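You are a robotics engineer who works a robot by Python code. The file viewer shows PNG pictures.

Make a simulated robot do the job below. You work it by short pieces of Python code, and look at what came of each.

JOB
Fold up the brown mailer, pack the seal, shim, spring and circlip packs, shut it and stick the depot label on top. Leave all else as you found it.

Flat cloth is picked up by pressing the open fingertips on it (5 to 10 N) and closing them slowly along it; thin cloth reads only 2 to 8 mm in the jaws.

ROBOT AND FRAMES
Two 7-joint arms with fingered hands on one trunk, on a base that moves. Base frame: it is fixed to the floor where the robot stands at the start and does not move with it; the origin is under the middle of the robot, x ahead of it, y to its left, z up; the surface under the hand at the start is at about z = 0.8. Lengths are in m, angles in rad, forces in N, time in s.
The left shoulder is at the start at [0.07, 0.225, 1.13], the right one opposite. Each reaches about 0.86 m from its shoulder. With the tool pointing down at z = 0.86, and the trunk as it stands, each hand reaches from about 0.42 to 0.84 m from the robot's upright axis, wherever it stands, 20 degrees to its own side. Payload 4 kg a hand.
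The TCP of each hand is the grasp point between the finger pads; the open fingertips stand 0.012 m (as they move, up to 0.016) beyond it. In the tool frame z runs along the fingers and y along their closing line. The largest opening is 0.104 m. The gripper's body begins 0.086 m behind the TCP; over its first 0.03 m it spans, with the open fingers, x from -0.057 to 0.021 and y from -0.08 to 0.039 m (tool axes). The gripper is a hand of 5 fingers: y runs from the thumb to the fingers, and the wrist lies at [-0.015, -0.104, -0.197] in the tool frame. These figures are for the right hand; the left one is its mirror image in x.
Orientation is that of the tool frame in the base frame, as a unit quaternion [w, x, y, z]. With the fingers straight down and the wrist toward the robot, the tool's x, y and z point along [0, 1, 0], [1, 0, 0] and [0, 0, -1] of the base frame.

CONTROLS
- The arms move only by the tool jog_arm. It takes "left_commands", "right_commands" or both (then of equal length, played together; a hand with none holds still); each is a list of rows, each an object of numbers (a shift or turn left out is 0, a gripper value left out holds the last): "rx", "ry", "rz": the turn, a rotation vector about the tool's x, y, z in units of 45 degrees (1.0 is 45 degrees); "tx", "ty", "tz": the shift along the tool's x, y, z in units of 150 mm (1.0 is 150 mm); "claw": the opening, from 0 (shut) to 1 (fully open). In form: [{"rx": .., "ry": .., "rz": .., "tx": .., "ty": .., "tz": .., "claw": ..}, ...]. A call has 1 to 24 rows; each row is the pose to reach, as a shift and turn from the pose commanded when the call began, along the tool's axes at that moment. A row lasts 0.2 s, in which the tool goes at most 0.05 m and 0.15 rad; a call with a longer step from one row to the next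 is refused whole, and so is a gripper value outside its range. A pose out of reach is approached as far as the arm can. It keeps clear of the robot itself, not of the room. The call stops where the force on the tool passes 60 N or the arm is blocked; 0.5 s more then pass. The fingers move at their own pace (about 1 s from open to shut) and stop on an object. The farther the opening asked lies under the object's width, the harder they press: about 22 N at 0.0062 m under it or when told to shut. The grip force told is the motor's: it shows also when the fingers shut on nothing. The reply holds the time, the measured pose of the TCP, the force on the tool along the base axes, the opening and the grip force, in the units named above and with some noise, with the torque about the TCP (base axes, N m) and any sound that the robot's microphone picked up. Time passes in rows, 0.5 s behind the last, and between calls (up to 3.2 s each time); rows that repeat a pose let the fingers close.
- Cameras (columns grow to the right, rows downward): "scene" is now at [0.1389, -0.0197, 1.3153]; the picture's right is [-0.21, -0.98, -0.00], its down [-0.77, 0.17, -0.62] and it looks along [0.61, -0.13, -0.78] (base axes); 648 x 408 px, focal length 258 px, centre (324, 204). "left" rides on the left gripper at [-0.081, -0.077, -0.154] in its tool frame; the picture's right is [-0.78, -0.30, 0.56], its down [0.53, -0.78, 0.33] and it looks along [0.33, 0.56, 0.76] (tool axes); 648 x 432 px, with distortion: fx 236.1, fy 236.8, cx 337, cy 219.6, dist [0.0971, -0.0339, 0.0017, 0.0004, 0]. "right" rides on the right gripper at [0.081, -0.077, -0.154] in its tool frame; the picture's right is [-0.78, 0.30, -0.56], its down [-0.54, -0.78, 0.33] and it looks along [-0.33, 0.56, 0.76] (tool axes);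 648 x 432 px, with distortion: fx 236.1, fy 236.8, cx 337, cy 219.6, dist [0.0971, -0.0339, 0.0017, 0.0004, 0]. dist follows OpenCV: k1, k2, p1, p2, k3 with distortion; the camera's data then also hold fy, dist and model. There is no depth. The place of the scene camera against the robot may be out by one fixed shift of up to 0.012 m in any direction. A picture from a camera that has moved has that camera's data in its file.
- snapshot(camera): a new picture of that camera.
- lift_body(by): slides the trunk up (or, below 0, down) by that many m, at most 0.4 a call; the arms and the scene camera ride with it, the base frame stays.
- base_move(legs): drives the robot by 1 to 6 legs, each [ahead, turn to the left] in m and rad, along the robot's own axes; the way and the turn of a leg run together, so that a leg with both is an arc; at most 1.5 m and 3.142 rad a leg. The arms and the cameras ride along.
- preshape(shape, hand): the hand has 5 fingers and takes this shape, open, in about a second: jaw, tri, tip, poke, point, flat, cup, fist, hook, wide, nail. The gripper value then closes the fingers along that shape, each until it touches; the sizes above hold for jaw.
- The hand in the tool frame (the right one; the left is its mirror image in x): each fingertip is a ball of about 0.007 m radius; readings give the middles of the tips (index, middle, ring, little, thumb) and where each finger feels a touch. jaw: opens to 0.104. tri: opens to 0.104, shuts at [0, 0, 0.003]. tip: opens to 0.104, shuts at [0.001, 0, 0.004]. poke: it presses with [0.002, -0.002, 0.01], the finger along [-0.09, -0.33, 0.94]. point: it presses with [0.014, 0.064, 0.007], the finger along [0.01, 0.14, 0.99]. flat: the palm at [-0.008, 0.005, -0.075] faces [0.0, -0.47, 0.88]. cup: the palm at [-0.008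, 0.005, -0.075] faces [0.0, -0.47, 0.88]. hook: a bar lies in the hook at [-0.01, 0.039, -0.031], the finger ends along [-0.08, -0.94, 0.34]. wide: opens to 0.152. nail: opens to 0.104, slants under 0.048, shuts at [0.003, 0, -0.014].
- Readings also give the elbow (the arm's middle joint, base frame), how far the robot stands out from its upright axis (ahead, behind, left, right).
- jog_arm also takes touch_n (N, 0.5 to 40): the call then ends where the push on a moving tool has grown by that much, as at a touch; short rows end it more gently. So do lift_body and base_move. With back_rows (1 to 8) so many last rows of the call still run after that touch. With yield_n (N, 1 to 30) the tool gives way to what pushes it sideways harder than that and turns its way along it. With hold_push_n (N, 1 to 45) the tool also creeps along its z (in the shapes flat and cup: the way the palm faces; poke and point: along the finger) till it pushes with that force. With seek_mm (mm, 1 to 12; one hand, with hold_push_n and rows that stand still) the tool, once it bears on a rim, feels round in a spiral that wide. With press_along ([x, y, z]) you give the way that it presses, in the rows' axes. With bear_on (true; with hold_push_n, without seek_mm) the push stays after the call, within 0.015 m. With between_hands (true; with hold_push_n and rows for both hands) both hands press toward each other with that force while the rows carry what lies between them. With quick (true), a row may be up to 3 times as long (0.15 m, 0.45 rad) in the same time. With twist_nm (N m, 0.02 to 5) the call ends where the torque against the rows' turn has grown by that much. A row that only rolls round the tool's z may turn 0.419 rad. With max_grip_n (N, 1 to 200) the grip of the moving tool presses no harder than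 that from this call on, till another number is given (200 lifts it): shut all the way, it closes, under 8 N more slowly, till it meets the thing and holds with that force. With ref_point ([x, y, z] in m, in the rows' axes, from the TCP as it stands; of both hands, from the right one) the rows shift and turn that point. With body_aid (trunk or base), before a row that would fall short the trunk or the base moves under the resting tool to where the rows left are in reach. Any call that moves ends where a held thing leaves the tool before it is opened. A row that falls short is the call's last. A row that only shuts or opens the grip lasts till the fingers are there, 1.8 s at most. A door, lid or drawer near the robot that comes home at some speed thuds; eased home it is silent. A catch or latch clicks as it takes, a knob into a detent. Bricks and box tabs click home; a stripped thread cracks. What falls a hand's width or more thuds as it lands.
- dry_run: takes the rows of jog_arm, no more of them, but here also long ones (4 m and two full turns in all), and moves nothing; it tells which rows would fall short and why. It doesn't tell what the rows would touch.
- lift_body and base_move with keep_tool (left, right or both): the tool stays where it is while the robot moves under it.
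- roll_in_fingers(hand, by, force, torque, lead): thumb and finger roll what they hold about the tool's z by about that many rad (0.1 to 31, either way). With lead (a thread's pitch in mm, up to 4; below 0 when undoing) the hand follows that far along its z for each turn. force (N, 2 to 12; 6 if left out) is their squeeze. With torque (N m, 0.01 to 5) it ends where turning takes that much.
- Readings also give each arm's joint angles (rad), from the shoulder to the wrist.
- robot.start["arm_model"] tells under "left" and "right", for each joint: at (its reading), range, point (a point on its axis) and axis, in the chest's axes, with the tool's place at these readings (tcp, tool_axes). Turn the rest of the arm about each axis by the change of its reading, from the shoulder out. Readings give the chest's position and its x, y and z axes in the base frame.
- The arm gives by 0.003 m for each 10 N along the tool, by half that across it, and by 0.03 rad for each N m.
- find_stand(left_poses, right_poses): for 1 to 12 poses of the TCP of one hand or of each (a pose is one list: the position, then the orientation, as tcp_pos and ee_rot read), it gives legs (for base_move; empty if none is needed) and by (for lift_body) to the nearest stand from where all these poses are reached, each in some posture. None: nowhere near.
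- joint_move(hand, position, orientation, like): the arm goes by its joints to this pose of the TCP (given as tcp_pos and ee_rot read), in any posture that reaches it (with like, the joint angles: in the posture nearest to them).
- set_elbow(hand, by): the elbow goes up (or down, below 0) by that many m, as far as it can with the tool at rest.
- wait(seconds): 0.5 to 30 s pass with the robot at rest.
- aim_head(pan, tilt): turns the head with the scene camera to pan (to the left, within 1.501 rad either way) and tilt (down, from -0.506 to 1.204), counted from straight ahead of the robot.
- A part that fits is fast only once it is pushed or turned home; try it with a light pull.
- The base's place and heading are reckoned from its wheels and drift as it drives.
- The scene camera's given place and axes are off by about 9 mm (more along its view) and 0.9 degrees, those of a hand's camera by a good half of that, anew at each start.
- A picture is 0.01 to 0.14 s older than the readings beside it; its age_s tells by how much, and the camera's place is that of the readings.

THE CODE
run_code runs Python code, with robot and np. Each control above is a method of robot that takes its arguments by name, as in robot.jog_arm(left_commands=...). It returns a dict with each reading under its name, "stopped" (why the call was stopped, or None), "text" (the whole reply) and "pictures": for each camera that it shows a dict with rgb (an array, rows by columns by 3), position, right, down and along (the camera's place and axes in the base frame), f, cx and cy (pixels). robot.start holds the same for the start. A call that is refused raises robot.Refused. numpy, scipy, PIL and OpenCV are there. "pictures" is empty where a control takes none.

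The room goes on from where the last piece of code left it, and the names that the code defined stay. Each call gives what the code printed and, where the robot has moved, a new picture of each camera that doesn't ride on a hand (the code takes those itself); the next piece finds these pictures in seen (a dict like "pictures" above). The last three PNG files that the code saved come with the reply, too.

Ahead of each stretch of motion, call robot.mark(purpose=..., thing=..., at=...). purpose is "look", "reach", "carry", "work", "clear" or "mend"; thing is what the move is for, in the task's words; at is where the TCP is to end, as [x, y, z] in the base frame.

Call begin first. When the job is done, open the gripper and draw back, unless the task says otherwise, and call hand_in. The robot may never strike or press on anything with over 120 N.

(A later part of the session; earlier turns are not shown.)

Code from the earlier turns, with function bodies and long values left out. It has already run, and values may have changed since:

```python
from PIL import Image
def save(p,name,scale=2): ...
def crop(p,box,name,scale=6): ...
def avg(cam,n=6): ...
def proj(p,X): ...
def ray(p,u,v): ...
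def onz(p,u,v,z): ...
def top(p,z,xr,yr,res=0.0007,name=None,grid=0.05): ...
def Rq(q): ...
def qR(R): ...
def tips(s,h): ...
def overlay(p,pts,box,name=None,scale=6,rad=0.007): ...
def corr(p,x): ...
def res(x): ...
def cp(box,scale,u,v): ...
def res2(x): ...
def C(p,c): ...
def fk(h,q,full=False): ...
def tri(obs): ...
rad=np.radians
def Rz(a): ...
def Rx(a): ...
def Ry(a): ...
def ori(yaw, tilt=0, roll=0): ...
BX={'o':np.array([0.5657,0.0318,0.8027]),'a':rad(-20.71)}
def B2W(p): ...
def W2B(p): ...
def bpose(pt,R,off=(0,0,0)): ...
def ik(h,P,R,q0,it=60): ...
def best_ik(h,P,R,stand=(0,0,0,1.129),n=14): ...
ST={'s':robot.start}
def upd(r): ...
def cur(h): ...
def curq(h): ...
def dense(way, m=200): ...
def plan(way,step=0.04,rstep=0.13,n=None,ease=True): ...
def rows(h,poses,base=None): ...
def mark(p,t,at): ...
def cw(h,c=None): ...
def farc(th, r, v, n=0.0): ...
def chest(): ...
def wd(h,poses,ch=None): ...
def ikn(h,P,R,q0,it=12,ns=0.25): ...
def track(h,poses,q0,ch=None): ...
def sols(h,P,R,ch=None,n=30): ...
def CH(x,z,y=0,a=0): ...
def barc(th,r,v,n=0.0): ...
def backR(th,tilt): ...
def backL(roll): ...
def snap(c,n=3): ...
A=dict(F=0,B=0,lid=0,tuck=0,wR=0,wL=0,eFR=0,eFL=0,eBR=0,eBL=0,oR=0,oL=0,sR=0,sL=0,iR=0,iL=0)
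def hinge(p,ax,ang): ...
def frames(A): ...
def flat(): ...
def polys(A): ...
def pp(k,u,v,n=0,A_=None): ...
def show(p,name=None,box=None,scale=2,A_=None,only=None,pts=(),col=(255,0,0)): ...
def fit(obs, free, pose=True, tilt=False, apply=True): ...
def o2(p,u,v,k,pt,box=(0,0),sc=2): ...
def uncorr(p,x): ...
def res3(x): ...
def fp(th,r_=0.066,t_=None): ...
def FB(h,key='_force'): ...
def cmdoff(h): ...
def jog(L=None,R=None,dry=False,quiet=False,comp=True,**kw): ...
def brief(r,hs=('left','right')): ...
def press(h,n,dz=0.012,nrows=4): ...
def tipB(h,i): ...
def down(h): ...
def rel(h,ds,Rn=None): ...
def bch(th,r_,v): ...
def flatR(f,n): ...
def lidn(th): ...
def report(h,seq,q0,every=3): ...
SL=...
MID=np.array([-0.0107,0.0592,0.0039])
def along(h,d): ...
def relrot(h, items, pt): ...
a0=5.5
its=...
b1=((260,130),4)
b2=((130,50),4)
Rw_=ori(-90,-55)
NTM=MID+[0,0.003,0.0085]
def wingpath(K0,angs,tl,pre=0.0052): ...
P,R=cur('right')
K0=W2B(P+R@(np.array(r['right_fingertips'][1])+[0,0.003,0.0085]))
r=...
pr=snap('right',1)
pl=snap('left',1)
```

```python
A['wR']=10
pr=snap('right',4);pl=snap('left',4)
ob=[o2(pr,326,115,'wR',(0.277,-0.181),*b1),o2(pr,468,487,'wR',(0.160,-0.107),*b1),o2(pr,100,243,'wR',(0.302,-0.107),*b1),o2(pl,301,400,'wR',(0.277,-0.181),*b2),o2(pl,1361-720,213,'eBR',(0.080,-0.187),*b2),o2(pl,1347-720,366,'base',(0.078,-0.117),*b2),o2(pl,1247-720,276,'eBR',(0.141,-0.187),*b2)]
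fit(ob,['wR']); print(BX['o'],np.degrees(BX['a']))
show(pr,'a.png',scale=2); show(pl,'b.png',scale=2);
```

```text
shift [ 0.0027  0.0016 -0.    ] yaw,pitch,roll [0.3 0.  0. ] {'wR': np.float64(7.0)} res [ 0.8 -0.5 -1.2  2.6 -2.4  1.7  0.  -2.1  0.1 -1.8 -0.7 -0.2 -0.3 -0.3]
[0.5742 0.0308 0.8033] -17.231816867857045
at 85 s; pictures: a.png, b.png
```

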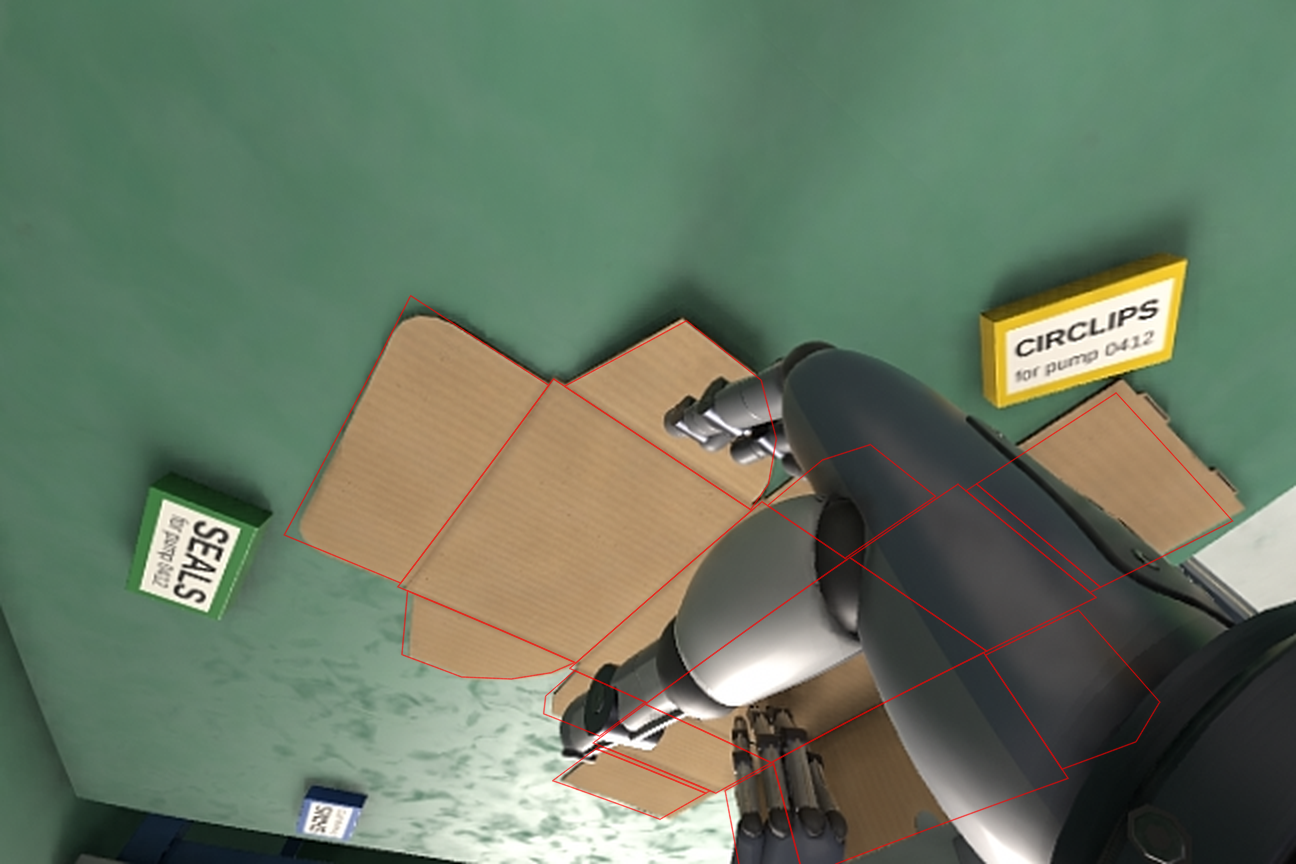

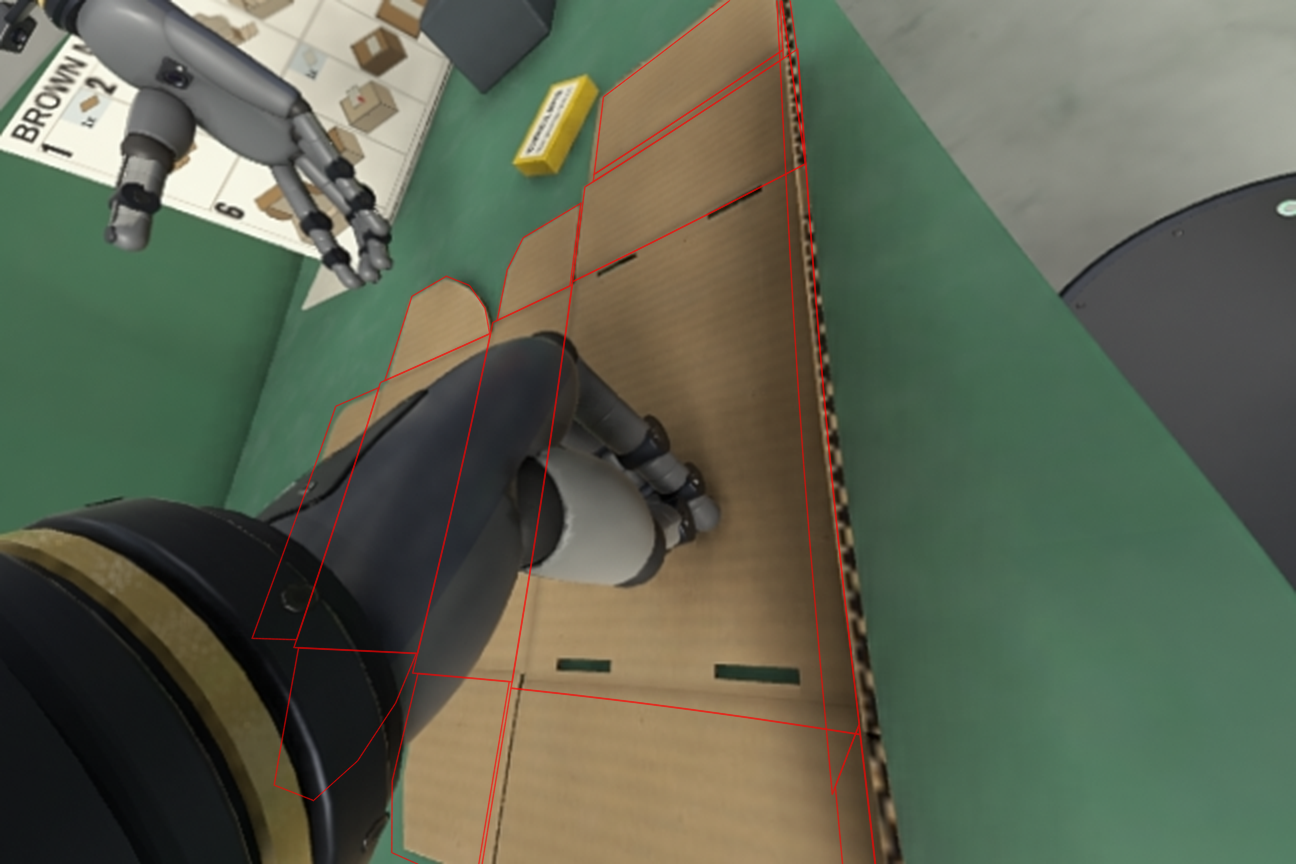

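```python
ob=[o2(pl,557,664,'base',SL['LB1']),o2(pl,610,666,'base',SL['LB2']),o2(pl,715,671,'base',SL['LF1']),o2(pl,799,677,'base',SL['LF2']),o2(pl,598,273,'base',SL['RB1']),o2(pl,635,256,'base',SL['RB2']),o2(pl,709,215,'base',SL['RF1']),o2(pl,761,189,'base',SL['RF2']),
o2(pr,1120,379,'iR',(0.069,-0.289)),o2(pr,1243,508,'iR',(-0.069,-0.289)),o2(pr,682,318,'wR',(0.277,-0.181)),o2(pr,408,585,'tuck',(0.311,0.101)),o2(pr,548,382,'tuck',(0.311,-0.101)),o2(pl,411,299,'wR',(0.277,-0.181))]
fit(ob,['wR']); print(BX['o'],np.degrees(BX['a']))
Rw_=ori(-90,-72)
mark('reach','brown mailer back wall',bpose((0.248,-0.19,0.004),Rw_,MID)[0])
r=jog(R=plan([cw('right'),bpose((0.247,-0.19,0.04),ori(-90,-68),MID),bpose((0.247,-0.198,0.008),Rw_,MID)],step=0.025),quiet=True)
r=jog(R=rel('right',[(0,0.001,-0.002),(0,0.002,-0.0035),(0,0.004,-0.004)]),hold_push_n=1.5,press_along=down('right'),quiet=True); t0=tipB('right',1); print(FB('right'),t0)
w0=t0[2]
pts=[(-0.189,w0),(-0.185,w0),(-0.183,w0+0.004),(-0.180,w0+0.012),(-0.175,w0+0.022),(-0.166,w0+0.030),(-0.152,w0+0.036),(-0.138,w0+0.042)]
ps_=[bpose((0.246-0.1*(w_-w0),v_,w_),ori(-90,-72-min(12,max(0,i-2)*3)),MID) for i,(v_,w_) in enumerate(pts)]
mark('work','brown mailer back wall',ps_[-1][0])
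r=jog(R=ps_); print(W2B(tips(ST['s'],'right'))[:3])
pr=snap('right',1);pl=snap('left',1); A['wR']=20;A['B']=12;A['lid']=4
Image.fromarray(np.hstack([show(pr,None,(240,100,480,340),3,only=['wR','lid','tuck']),show(pl,None,(80,20,320,260),3,only=['wR','lid','tuck'])])).save('a.png')
```

```text
shift [-0.0039 -0.0044 -0.    ] yaw,pitch,roll [1.3 0.  0. ] {'wR': np.float64(6.1)} res [-0.7  0.4 -0.4  0.4  0.2  0.5  0.2  0.2 -0.6 -0.5  0.3 -2.  -0.3 -0.6  0.4 -1.9  2.1  1.2  0.9 -0.1 -0.8 -1.6 -2.4  0.3 -2.2  1.7 -0.3 -0.6]
[0.5703 0.0264 0.8033] -15.915464055033926
[-1.0038 -1.95    4.8   ] [ 0.2455 -0.1944  0.0049]
t 89.9 stopped: 
  right W [ 0.7753 -0.1741  0.9097] B [ 0.2521 -0.1366  0.1064] FB [ 0.4 -3.6 -2. ] w 0.0992 q [ 0.68  0.29 -0.06  1.09  1.06 -1.57  1.86] elb [ 0.41 -0.32  0.99]
  * left_still pressing with 35
  * right_touch [None, [-0.0113, 0.0537, 0.0076], [-0.0276, 0.0555, 0.0019], [-0.044, 0.045, -0.0233], None]
[[ 0.258  -0.1398  0.0473]
 [ 0.2406 -0.1382  0.0478]
 [ 0.225  -0.1431  0.0461]]
at 90 s; pictures: scene, a.png
```

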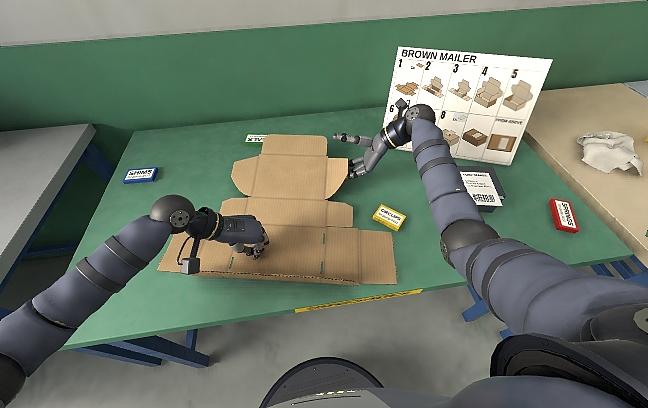

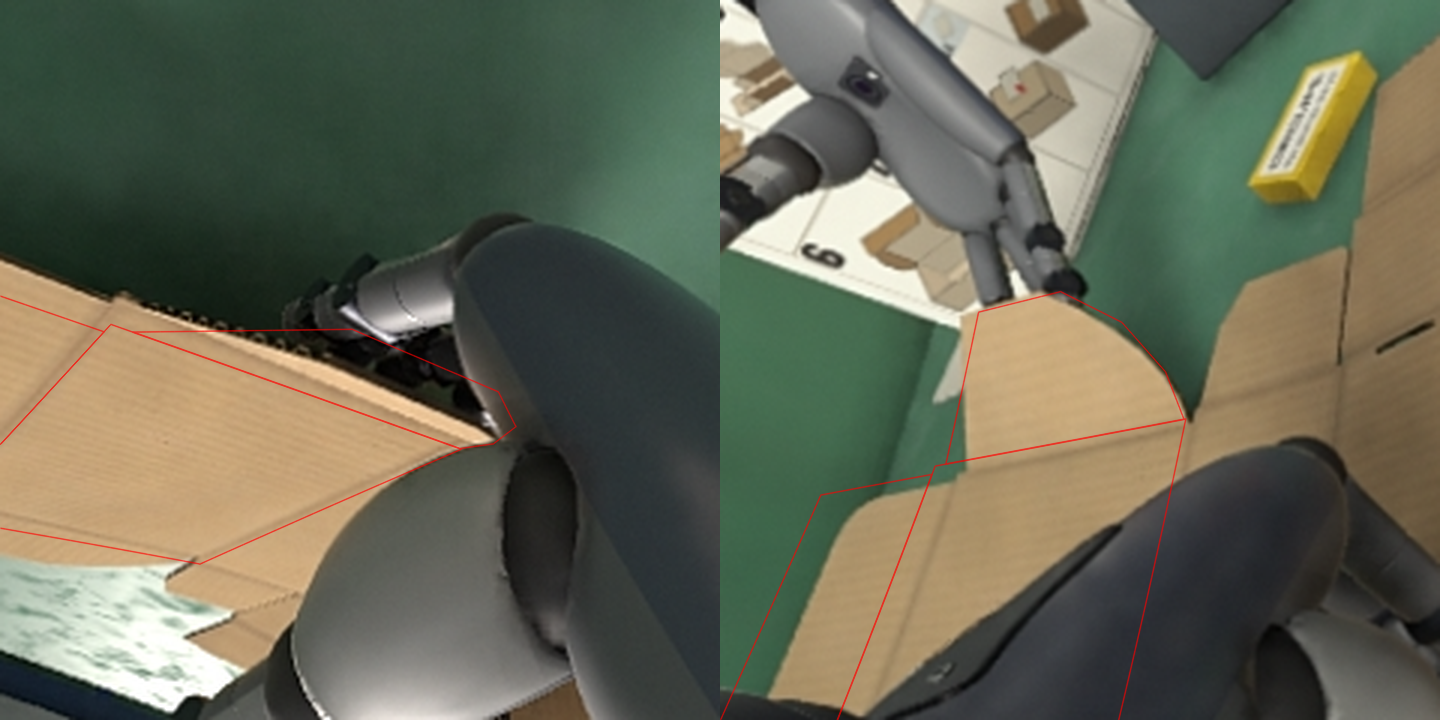

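```python
def jb(th,r_,v_,tau,rho): return bpose(barc(th,r_,v_,0.011),Ry(-rad(rho))@ori(-90,-tau),MID)
ps_=[jb(21,0.165,-0.128,90,6),jb(25,0.158,-0.116,95,13),jb(30,0.150,-0.106,99,20)]+[jb(th,r_,-0.103,100+th/20,0.8*th) for th,r_ in ((37,0.143),(45,0.138),(54,0.135),(63,0.135),(72,0.135),(81,0.135),(90,0.135),(98,0.135),(104,0.135))]
ps_=plan([cw('right')]+ps_,step=0.03,rstep=0.13)
T=report('right',ps_,curq('right'),4); jog(R=ps_,dry=True);
```

```text
0 [ 0.64  0.31 -0.08  1.14  1.13 -1.51  1.83] err 0.000 m 0.49 [ 0.39 -0.32  0.98] 0.56
4 [ 0.33  0.35 -0.08  1.48  1.4  -1.18  1.48] err 0.000 m 0.76 [ 0.31 -0.34  0.93] 0.5
8 [ 0.01  0.42 -0.08  1.89  1.46 -0.88  1.1 ] err 0.000 m 0.62 [ 0.21 -0.36  0.92] 0.41
12 [-0.27  0.39 -0.07  2.03  1.7  -0.71  0.38] err 0.000 m 0.48 [ 0.13 -0.35  0.92] 0.37
13 rows: every row is in reach
at 90 s; pictures: scene
```

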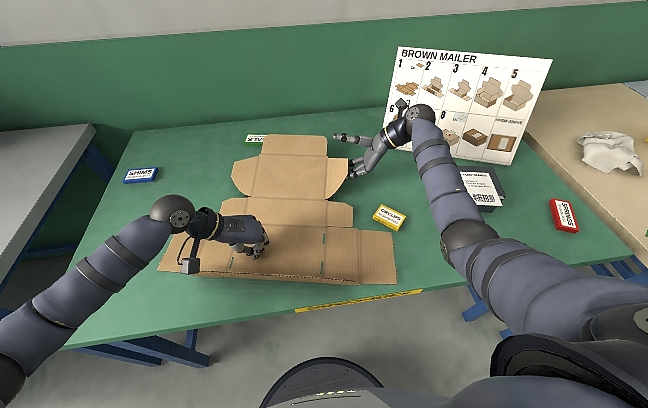

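```python
mark('work','brown mailer back wall',ps_[-1][0])
r=jog(R=ps_); print(W2B(tips(ST['s'],'right'))[:4])
A.update(wR=15,B=98,lid=12)
pr=snap('right',1);ps=snap('scene',2)
show(pr,'a.png',scale=2); show(ps,'b.png',(130,40,450,310),3.5);
```

```text
t 93.1 stopped: 
  right W [ 0.5357 -0.0923  0.955 ] B [-0.0007 -0.1236  0.1517] FB [ 2.5 -0.6  1.2] w 0.1038 q [-0.28  0.22  0.06  2.04  1.59 -0.89  0.39] elb [ 0.12 -0.3   0.9 ]
  * left_still pressing with 35
  * right_touch [None, None, [-0.0297, 0.055, 0.0018], None, None]
[[ 0.0559 -0.1053  0.1513]
 [ 0.0529 -0.104   0.1341]
 [ 0.0536 -0.1079  0.1173]
 [ 0.0546 -0.1279  0.1025]]
at 93 s; pictures: scene, a.png, b.png
```

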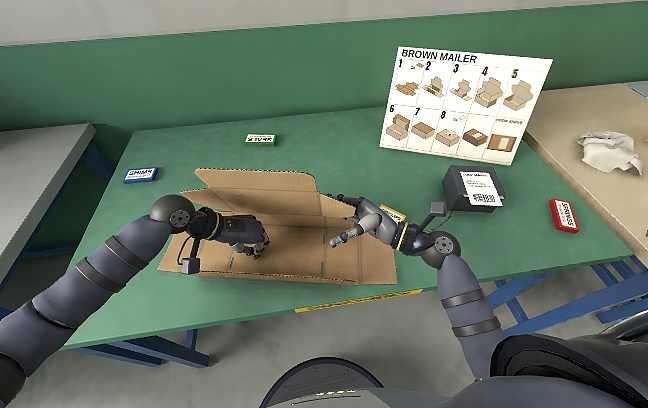

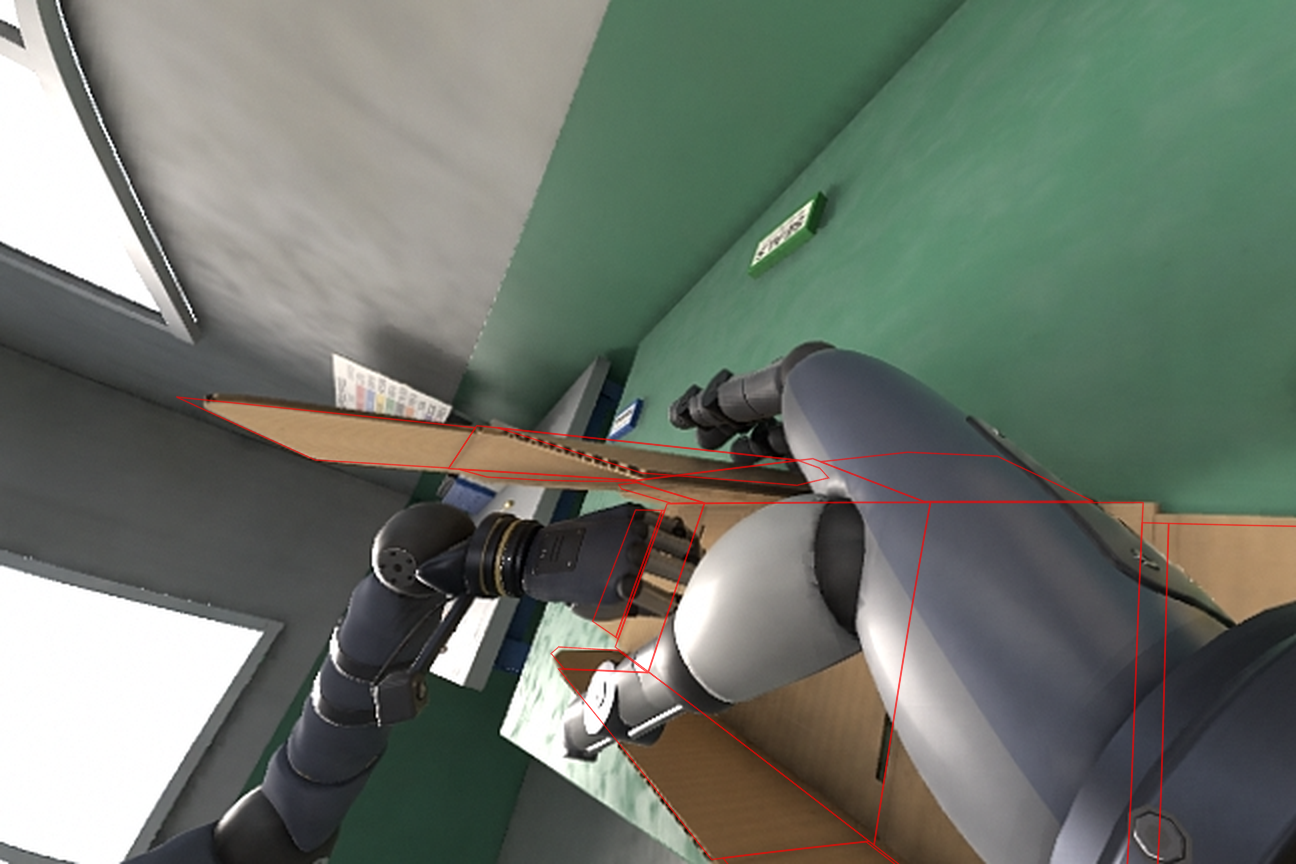

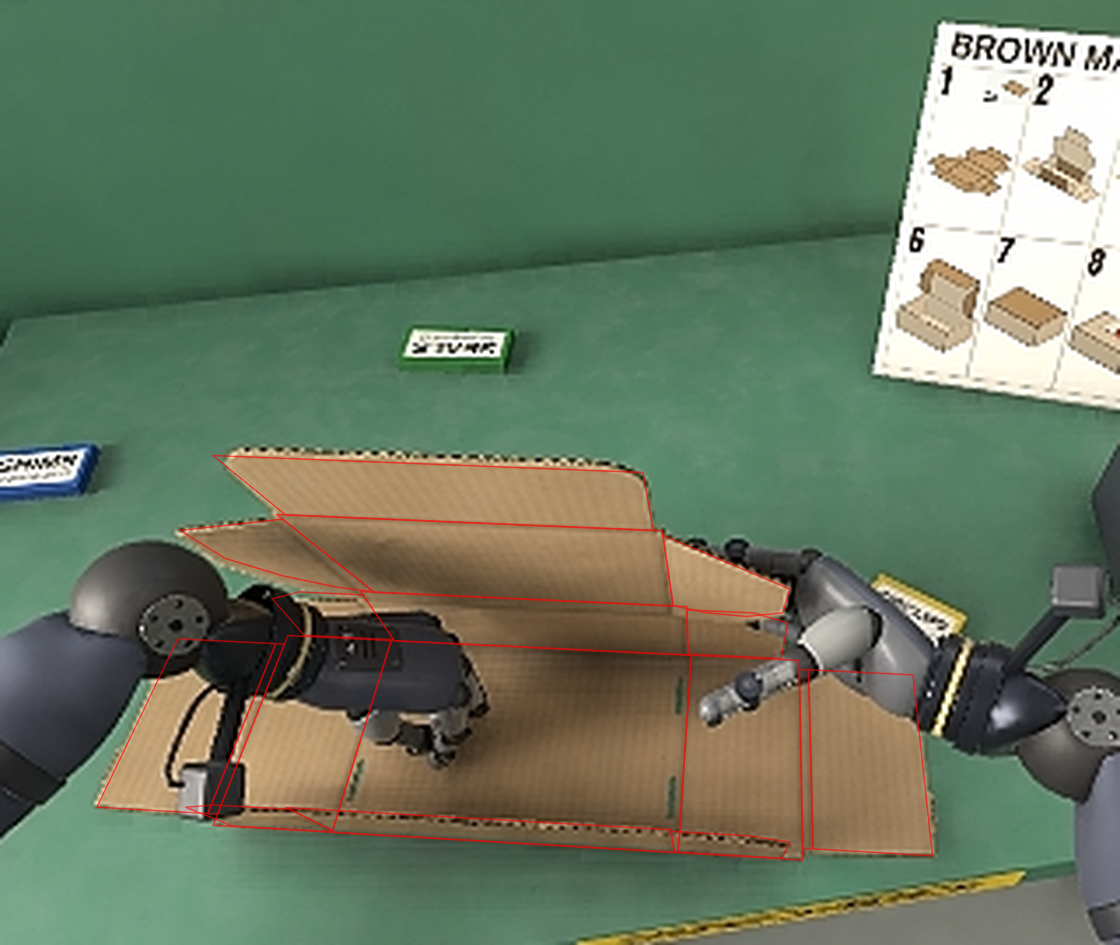

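```python
Rp=[jb(th,r_,v_,100+th/20,0.8*th) for th,r_,v_ in ((99,0.135,-0.103),(90,0.135,-0.103),(81,0.135,-0.103),(72,0.135,-0.103),(63,0.135,-0.103),(54,0.137,-0.105),(46,0.14,-0.11),(39,0.145,-0.12),(34,0.15,-0.135),(32,0.152,-0.145))]
mark('clear','brown mailer back wall',Rp[-1][0])
r=jog(R=Rp)
Lh=bpose((0.0,0.245,0.02),ori(-90,0))
mark('reach','brown mailer left side panel',Lh[0])
r=jog(plan([cw('left',0),(*bpose((-0.015,0.075,0.035),ori(-72,0)),0),(*bpose((-0.003,0.2,0.04),ori(-88,0)),0.35),(*Lh,0.4)],step=0.035))
A.update(B=42,lid=3)
pr=snap('right');ps=snap('scene')
show(pr,'a.png',scale=2); show(ps,'b.png',(130,60,450,310),3.5);
```

```text
t 95.6 stopped: 
  right W [ 0.7177 -0.1827  0.9312] B [ 0.1991 -0.1607  0.1279] FB [ 0.2 -0.9 -0.6] w 0.1038 q [ 0.36  0.42 -0.04  1.39  1.49 -1.24  1.43] elb [ 0.32 -0.36  0.95]
  * left_still pressing with 35
t 97.4 stopped: 
  left W [0.6366 0.2611 0.8245] B [-0.0006  0.2439  0.0212] FB [ 0.2  0.8 -0.1] w 0.0389 q [ 0.78  0.74 -0.82  1.25  1.64 -1.52 -1.56] elb [0.38 0.43 1.05]
at 97 s; pictures: scene, a.png, b.png
```

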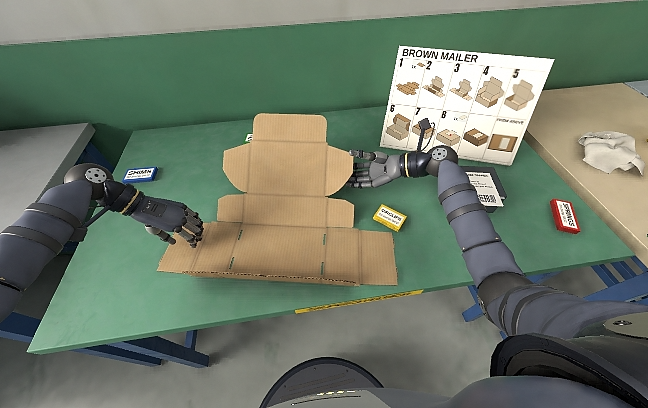

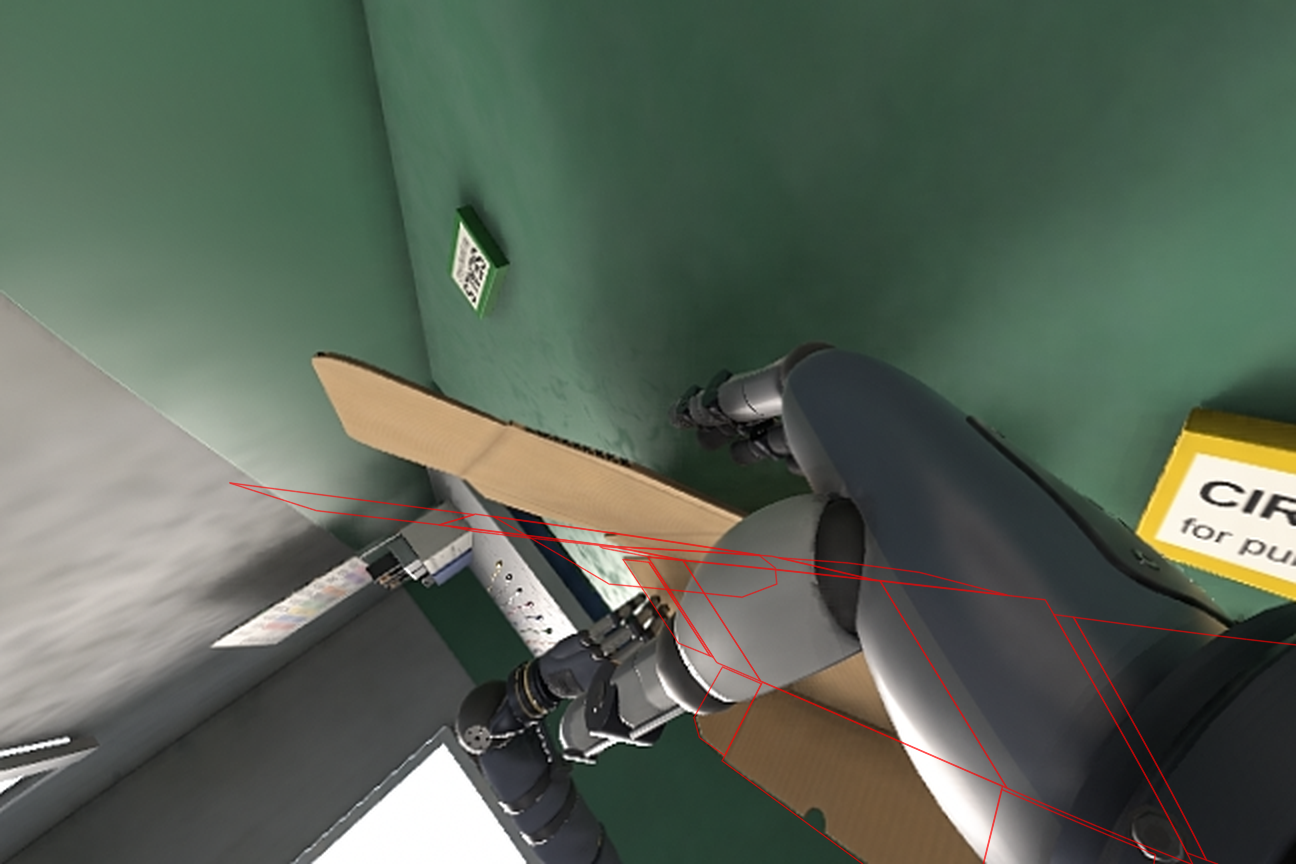

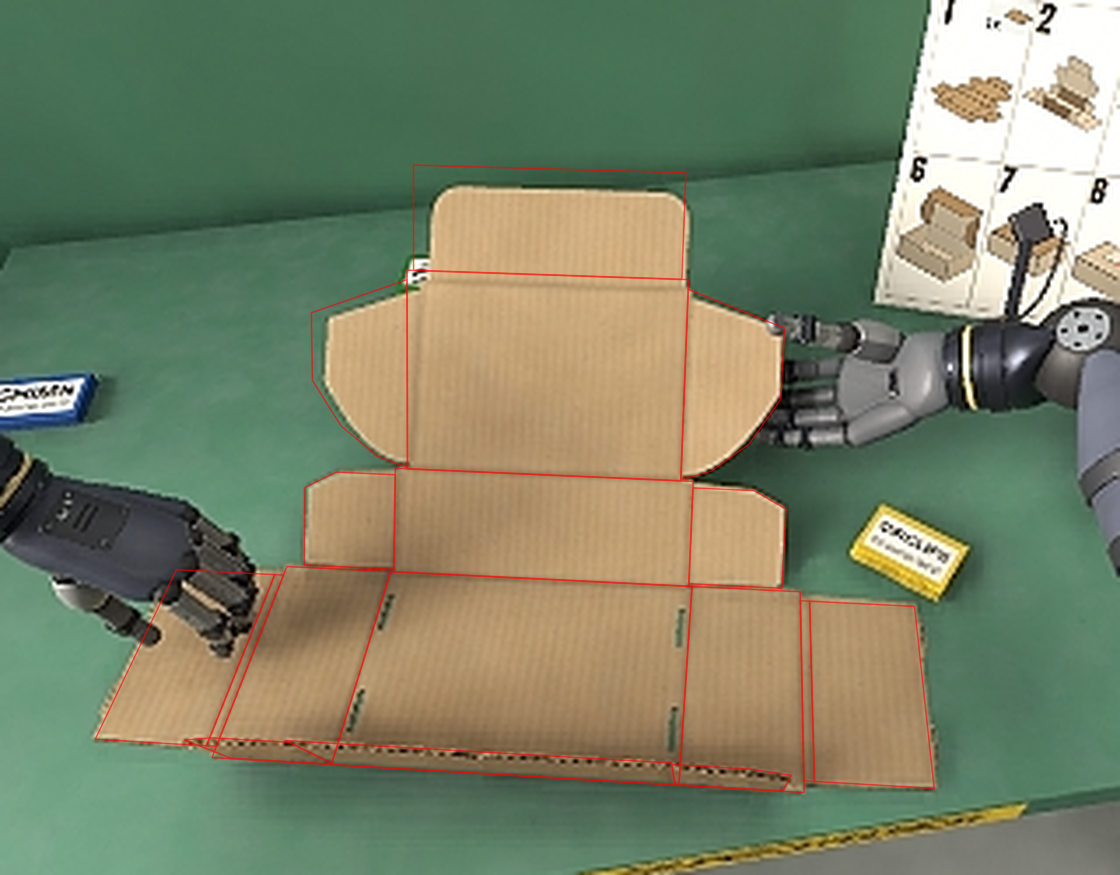

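```python
sb=((130,60),3.5); A.update(B=38,lid=-5)
fit([o2(pr,510,423,'lid',(0.311,-0.106)),o2(ps,688,288,'lid',(0.311,-0.106),*sb),o2(ps,428,283,'tuck',(0.311,0.101),*sb),o2(ps,329,318,'wL',(0.277,0.181),*sb),o2(ps,785,509,'eBR',(0.141,-0.187),*sb),o2(ps,306,488,'eBL',(0.141,0.187),*sb),o2(ps,409,466,'B',(0.159,0.106),*sb),o2(pr,630,462,'wR',(0.277,-0.181)),o2(ps,783,327,'wR',(0.277,-0.181),*sb)],['B','lid','wR'],pose=False)
mark('work','brown mailer left side panel',B2W((0,0.244,0.011)))
r=press('left',26,0.010); print(r['left_fingertips'])
r=upd(robot.preshape(shape='flat',hand='right')); print(r['right_fingertips'],W2B(tips(ST['s'],'right')))
pl=snap('left');ps=snap('scene')
Image.fromarray(np.hstack([show(pl,None,(130,0,400,200),3,only=[]),show(ps,None,(300,90,480,210),5,only=[],pts=tips(ST['s'],'right'))])).save('a.png')
```

```text
shift [-0. -0. -0.] yaw,pitch,roll [-0.  0.  0.] {'B': np.float64(45.6), 'lid': np.float64(-18.1), 'wR': np.float64(9.2)} res [-0.8 -0.2  0.6  1.   0.7 -0.1 -0.5  0.4  0.2  0.1 -1.2 -0.2 -1.2  0.8 -0.5 -0.2  0.4  1. ]
t 98.7 stopped: 
  left W [0.6365 0.2602 0.8138] B [-0.0005  0.243   0.0105] FB [-2.3  1.1 27.3] w 0.0425 q [ 0.77  0.71 -0.82  1.21  1.63 -1.51 -1.6 ] elb [0.38 0.43 1.04]
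  * left_mean force [-1.91, 2.01, 25.25]
  * left_still pressing with 26
  * left_touch [[-0.0099, 0.0276, 0.0122], [0.0103, 0.0262, 0.0108], None, None, [-0.0035, -0.0334, 0.0122]]
  * right_mean force [-0.14, -0.13, 0.12]
[[-0.0059, 0.0261, 0.0035], [0.0106, 0.0269, 0.0031], [0.0286, 0.0279, 0.0003], [0.0431, 0.0317, -0.0121], [0.0006, -0.0285, 0.0025]]
[[0.0107, 0.0923, -0.0213], [-0.0113, 0.1012, -0.0154], [-0.032, 0.0951, -0.021], [-0.0531, 0.0714, -0.0302], [0.0461, 0.0528, -0.045]] [[ 0.2496 -0.1627  0.0453]
 [ 0.2329 -0.155   0.0291]
 [ 0.2122 -0.1617  0.0246]
 [ 0.1839 -0.1755  0.0348]
 [ 0.267  -0.1941  0.091 ]]
at 100 s; pictures: scene, a.png
```

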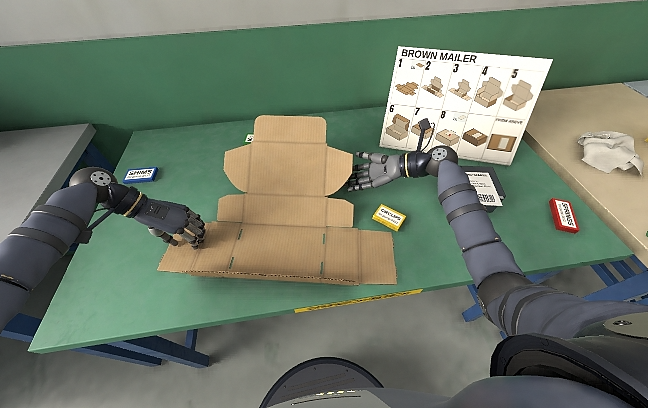

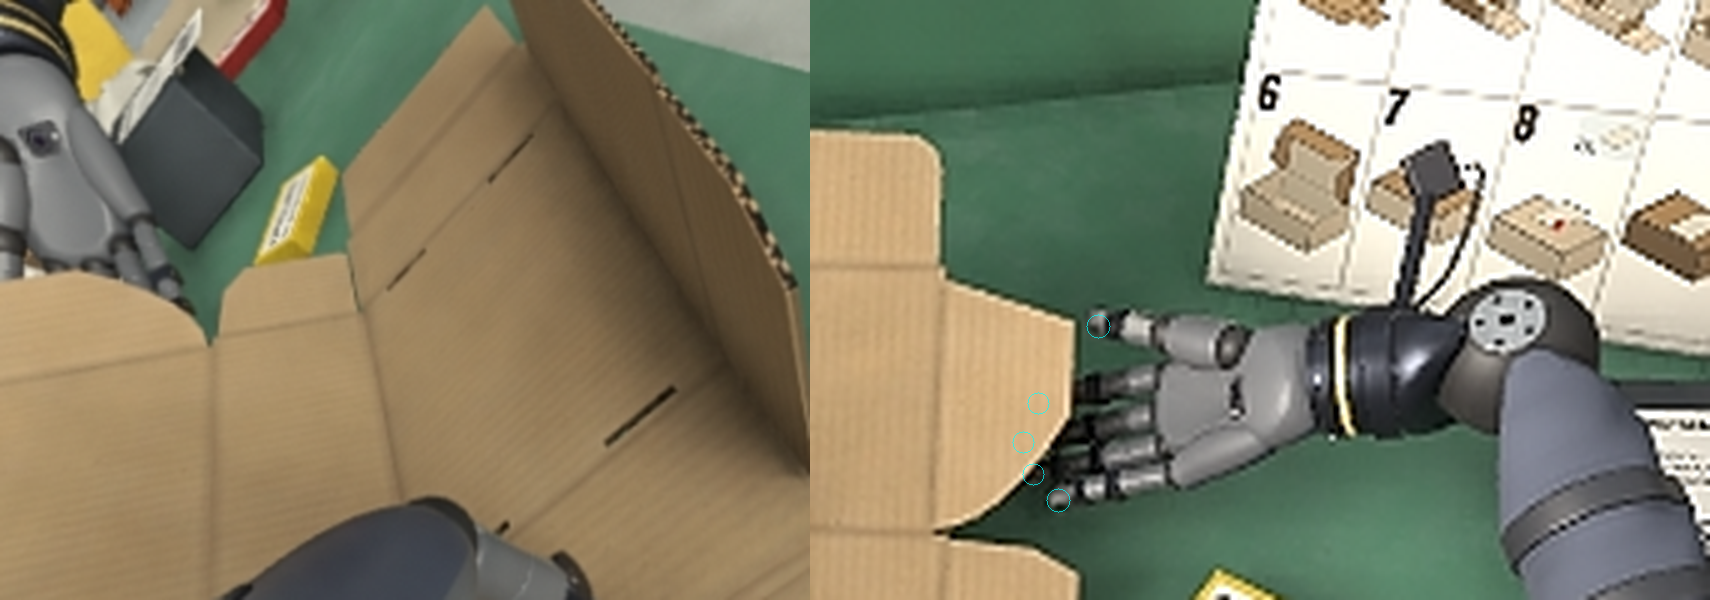

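```python
MT=np.array([-0.0113,0.1012,-0.0154])
def fb(th,r_,v_,gam,beta,rho=None):
    rho=th if rho is None else rho; n=lidn(rho); rr=np.array([np.cos(rad(rho)),0,np.sin(rad(rho))])
    f=np.array([0,1.,0])+np.tan(rad(gam))*n-np.tan(rad(beta))*rr
    return bpose(barc(th,r_,v_,0.011),flatR(f,n),MT)
key=[cw('right'),fb(27,0.15,-0.125,-35,5,35),fb(37,0.14,-0.095,-22,8,44),fb(52,0.128,-0.085,-14,10,55),fb(70,0.113,-0.08,-6,10),fb(90,0.10,-0.08,0,10),fb(108,0.093,-0.08,2,10),fb(122,0.09,-0.08,3,10),fb(134,0.09,-0.08,3,10)]
ps_=plan(key,step=0.035,rstep=0.13); T=report('right',ps_,curq('right'),3)
for p in ps_[::3]: print(W2B(p[0]+p[1]@[-0.015,-0.104,-0.197]),W2B(p[0]+p[1]@[0.081,-0.077,-0.154]),p[0]+p[1]@[-0.015,-0.104,-0.197])
jog(R=ps_,dry=True);
```

```text
0 [ 0.36  0.43 -0.06  1.36  1.56 -1.25  1.36] err 0.000 m 0.76 [ 0.31 -0.36  0.95] 0.52
3 [ 0.44  0.4  -0.11  1.16  1.85 -1.42  0.92] err 0.000 m 0.59 [ 0.34 -0.35  0.95] 0.56
6 [ 0.47  0.42 -0.21  1.12  2.01 -1.57  0.58] err 0.000 m 0.44 [ 0.34 -0.36  0.96] 0.56
9 [ 0.42  0.49 -0.32  1.25  2.05 -1.58  0.24] err 0.000 m 0.42 [ 0.33 -0.38  0.96] 0.54
12 [ 0.35  0.6  -0.4   1.45  2.   -1.47 -0.06] err 0.000 m 0.54 [ 0.3  -0.41  0.97] 0.51
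15 [ 0.22  0.69 -0.44  1.67  1.87 -1.27 -0.31] err 0.000 m 0.74 [ 0.26 -0.43  0.97] 0.46
17 [ 0.14  0.73 -0.44  1.78  1.79 -1.14 -0.44] err 0.000 m 0.74 [ 0.24 -0.44  0.97] 0.44
[ 0.1615 -0.3778  0.171 ] [ 0.2528 -0.3275  0.2011] [ 0.622  -0.3812  0.9743]
[ 0.1844 -0.3728  0.1387] [ 0.2525 -0.311   0.1965] [ 0.6454 -0.3826  0.942 ]
[ 0.1877 -0.3547  0.1316] [ 0.2225 -0.29    0.2116] [ 0.6535 -0.3661  0.9349]
[ 0.1664 -0.3465  0.1365] [ 0.162  -0.2846  0.2257] [ 0.6353 -0.3525  0.9398]
[ 0.1311 -0.342   0.1505] [ 0.0892 -0.2824  0.231 ] [ 0.6026 -0.3385  0.9538]
[ 0.0801 -0.3396  0.1587] [ 0.0097 -0.2809  0.2168] [ 0.5542 -0.3222  0.962 ]
18 rows: every row is in reach
at 100 s; pictures: scene
```

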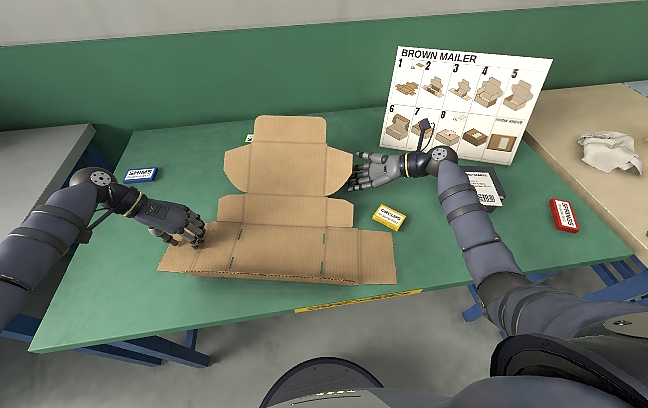

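```python
mark('work','brown mailer back wall',ps_[-1][0])
r=jog(R=ps_); print(W2B(tips(ST['s'],'right'))[:4],FB('left'))
A.update(B=134,lid=8)
pl=snap('left',2);ps=snap('scene',2)
show(pl,'a.png',scale=2); show(ps,'b.png',(130,90,450,340),3.5);
```

```text
t 103.8 stopped: 
  right W [ 0.492  -0.1193  0.8554] B [-0.0354 -0.1616  0.0521] FB [ 1.1 -0.8  0.9] w 0.0 q [ 0.04  0.37 -0.05  1.78  1.48 -1.54 -0.41] elb [ 0.22 -0.35  0.91]
  * left_still pressing with 26
  * left_touch [[-0.0105, 0.0291, 0.0114], [0.0093, 0.0258, 0.0119], None, None, [-0.004, -0.0336, 0.0115]]
  * right_touch [[0.0122, 0.0951, -0.0199], None, None, None, None]
[[ 0.0127 -0.0841  0.0942]
 [ 0.0282 -0.0774  0.0774]
 [ 0.0393 -0.0909  0.0608]
 [ 0.0554 -0.1186  0.0516]] [-1.0984  0.9346 25.1   ]
at 104 s; pictures: scene, a.png, b.png
```

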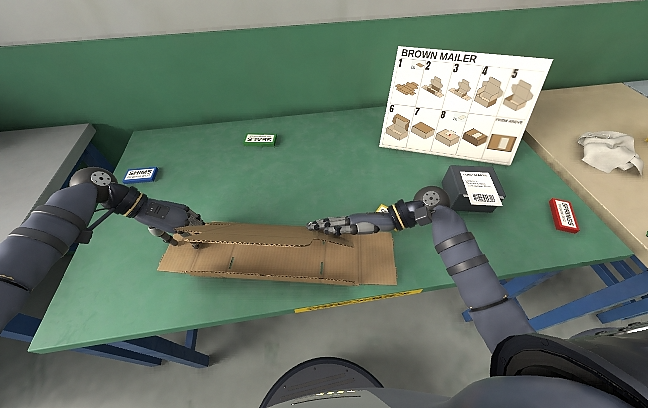

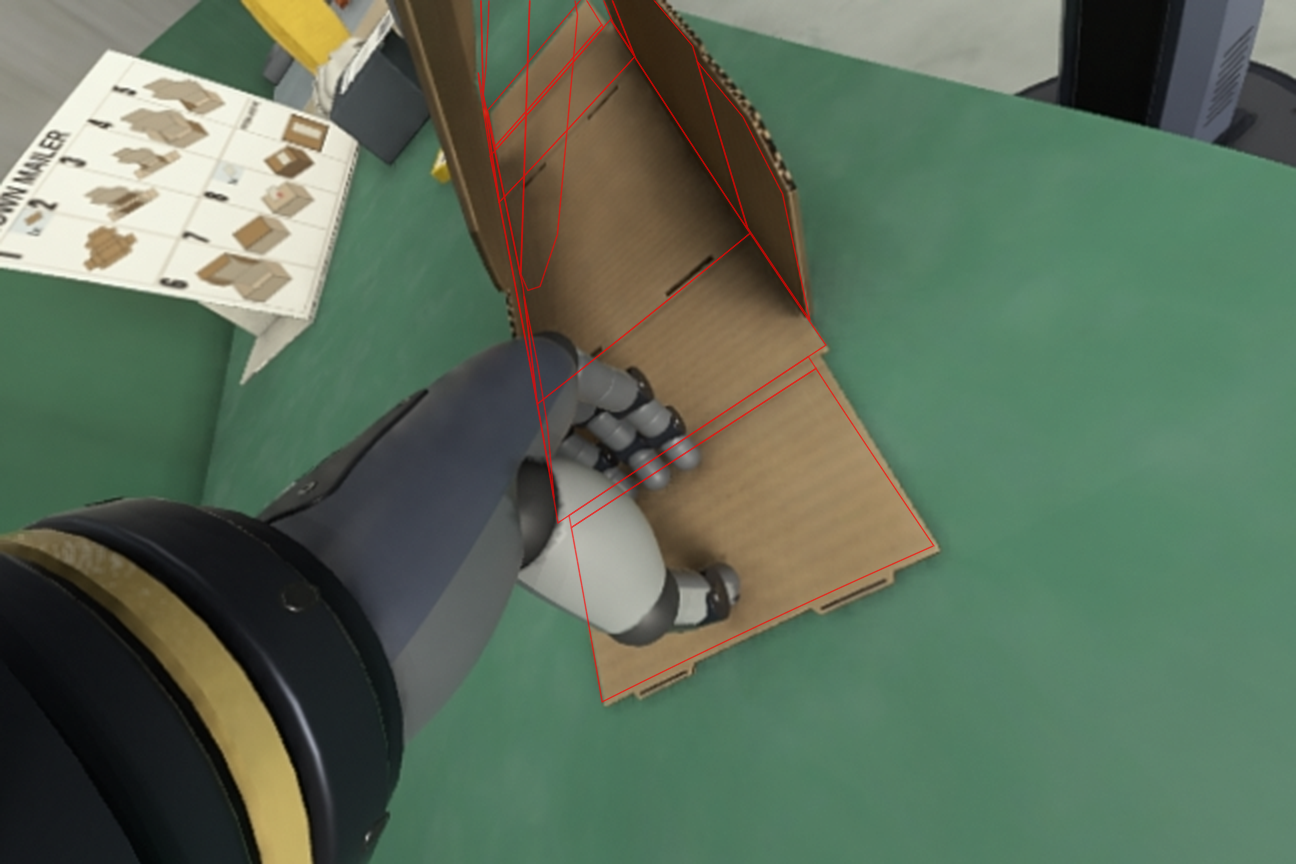

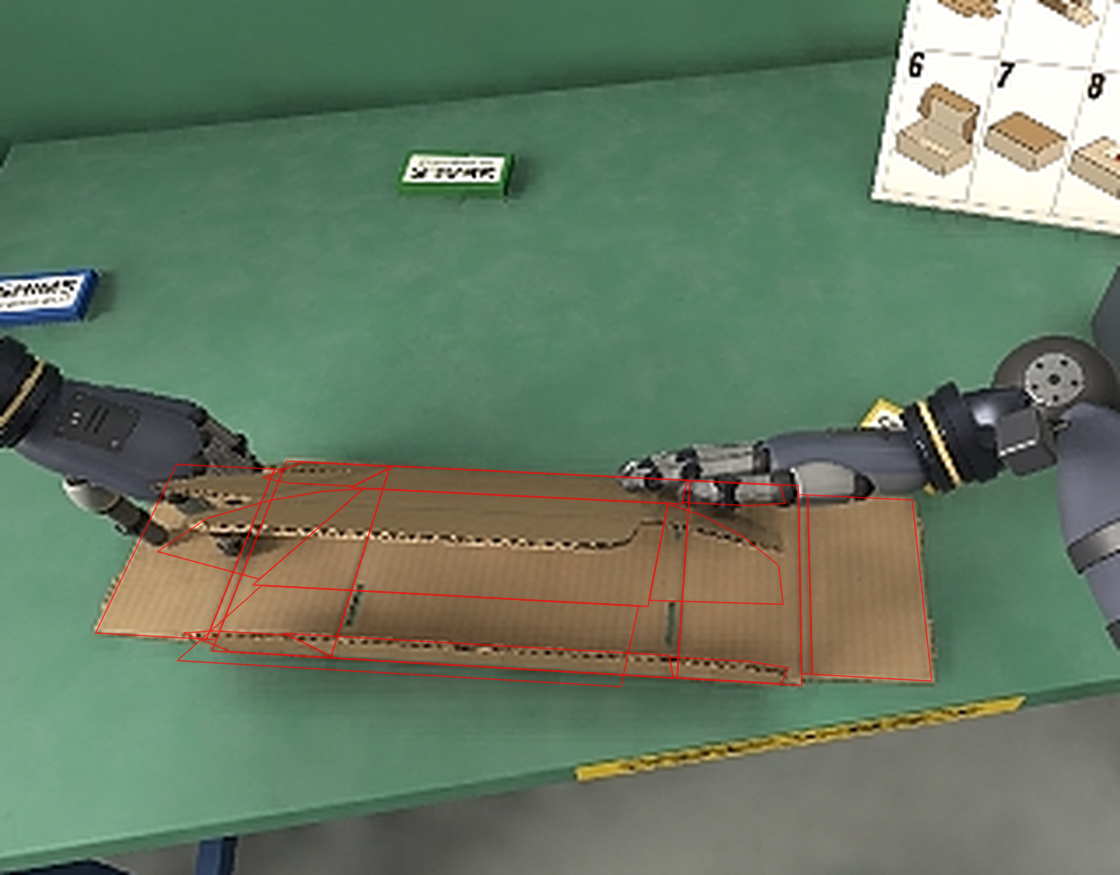

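```python
sb=((130,90),3.5); A.update(B=132,lid=-3)
fit([o2(pl,503,291,'B',(0.159,0.106,-0.003)),o2(ps,645,522,'lid',(0.311,-0.106),*sb),o2(ps,600,546,'tuck',(0.388,-0.085),*sb),o2(ps,215,525,'tuck',(0.388,0.085),*sb),o2(ps,157,487,'wL',(0.277,0.181),*sb)],['B','lid','tuck'],pose=False,apply=False)
for th,r_ in ((138,0.084),(141,0.08),(143.5,0.078),(146,0.078),(148,0.078)):
    r=jog(R=[fb(th,r_,-0.08,3,10,th-4)]*2,quiet=True); F=FB('right','_mean force') if 'right_mean force' in r else FB('right')
    print(th,F.round(1),[None if t is None else 1 for t in r.get('right_touch',[])],W2B(tips(ST['s'],'right'))[1])
    if F@(-lidn(th))>6: break
pl=snap('left',2);ps=snap('scene',2); A.update(B=141,lid=-3)
Image.fromarray(np.hstack([show(pl,None,(150,0,450,250),2.8),show(ps,None,(130,150,410,325),4)])).save('a.png')
```

```text
shift [ 0. -0. -0.] yaw,pitch,roll [-0.  0.  0.] {'B': np.float64(130.4), 'lid': np.float64(-4.1), 'tuck': np.float64(2.1)} res [-0.1 -7.4  1.5 -0.4 -3.6 -0.2 -3.2  0.1 -1.6  0.5]
138 [ 1.1 -0.8  1.1] [None, 1, 1, None, None] [ 0.0279 -0.077   0.0697]
141 [0.5 0.5 1.1] [1, 1, None, None, None] [ 0.0259 -0.0759  0.065 ]
143.5 [1.4 0.6 3.3] [None, 1, None, None, None] [ 0.0259 -0.0793  0.059 ]
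146 [ 3.3 -0.5  2.1] [1, 1, 1, None, None] [ 0.0243 -0.0788  0.0571]
148 [ 3.3 -0.7  3.8] [1, 1, None, None, None] [ 0.0224 -0.0751  0.0583]
at 109 s; pictures: scene, a.png
```

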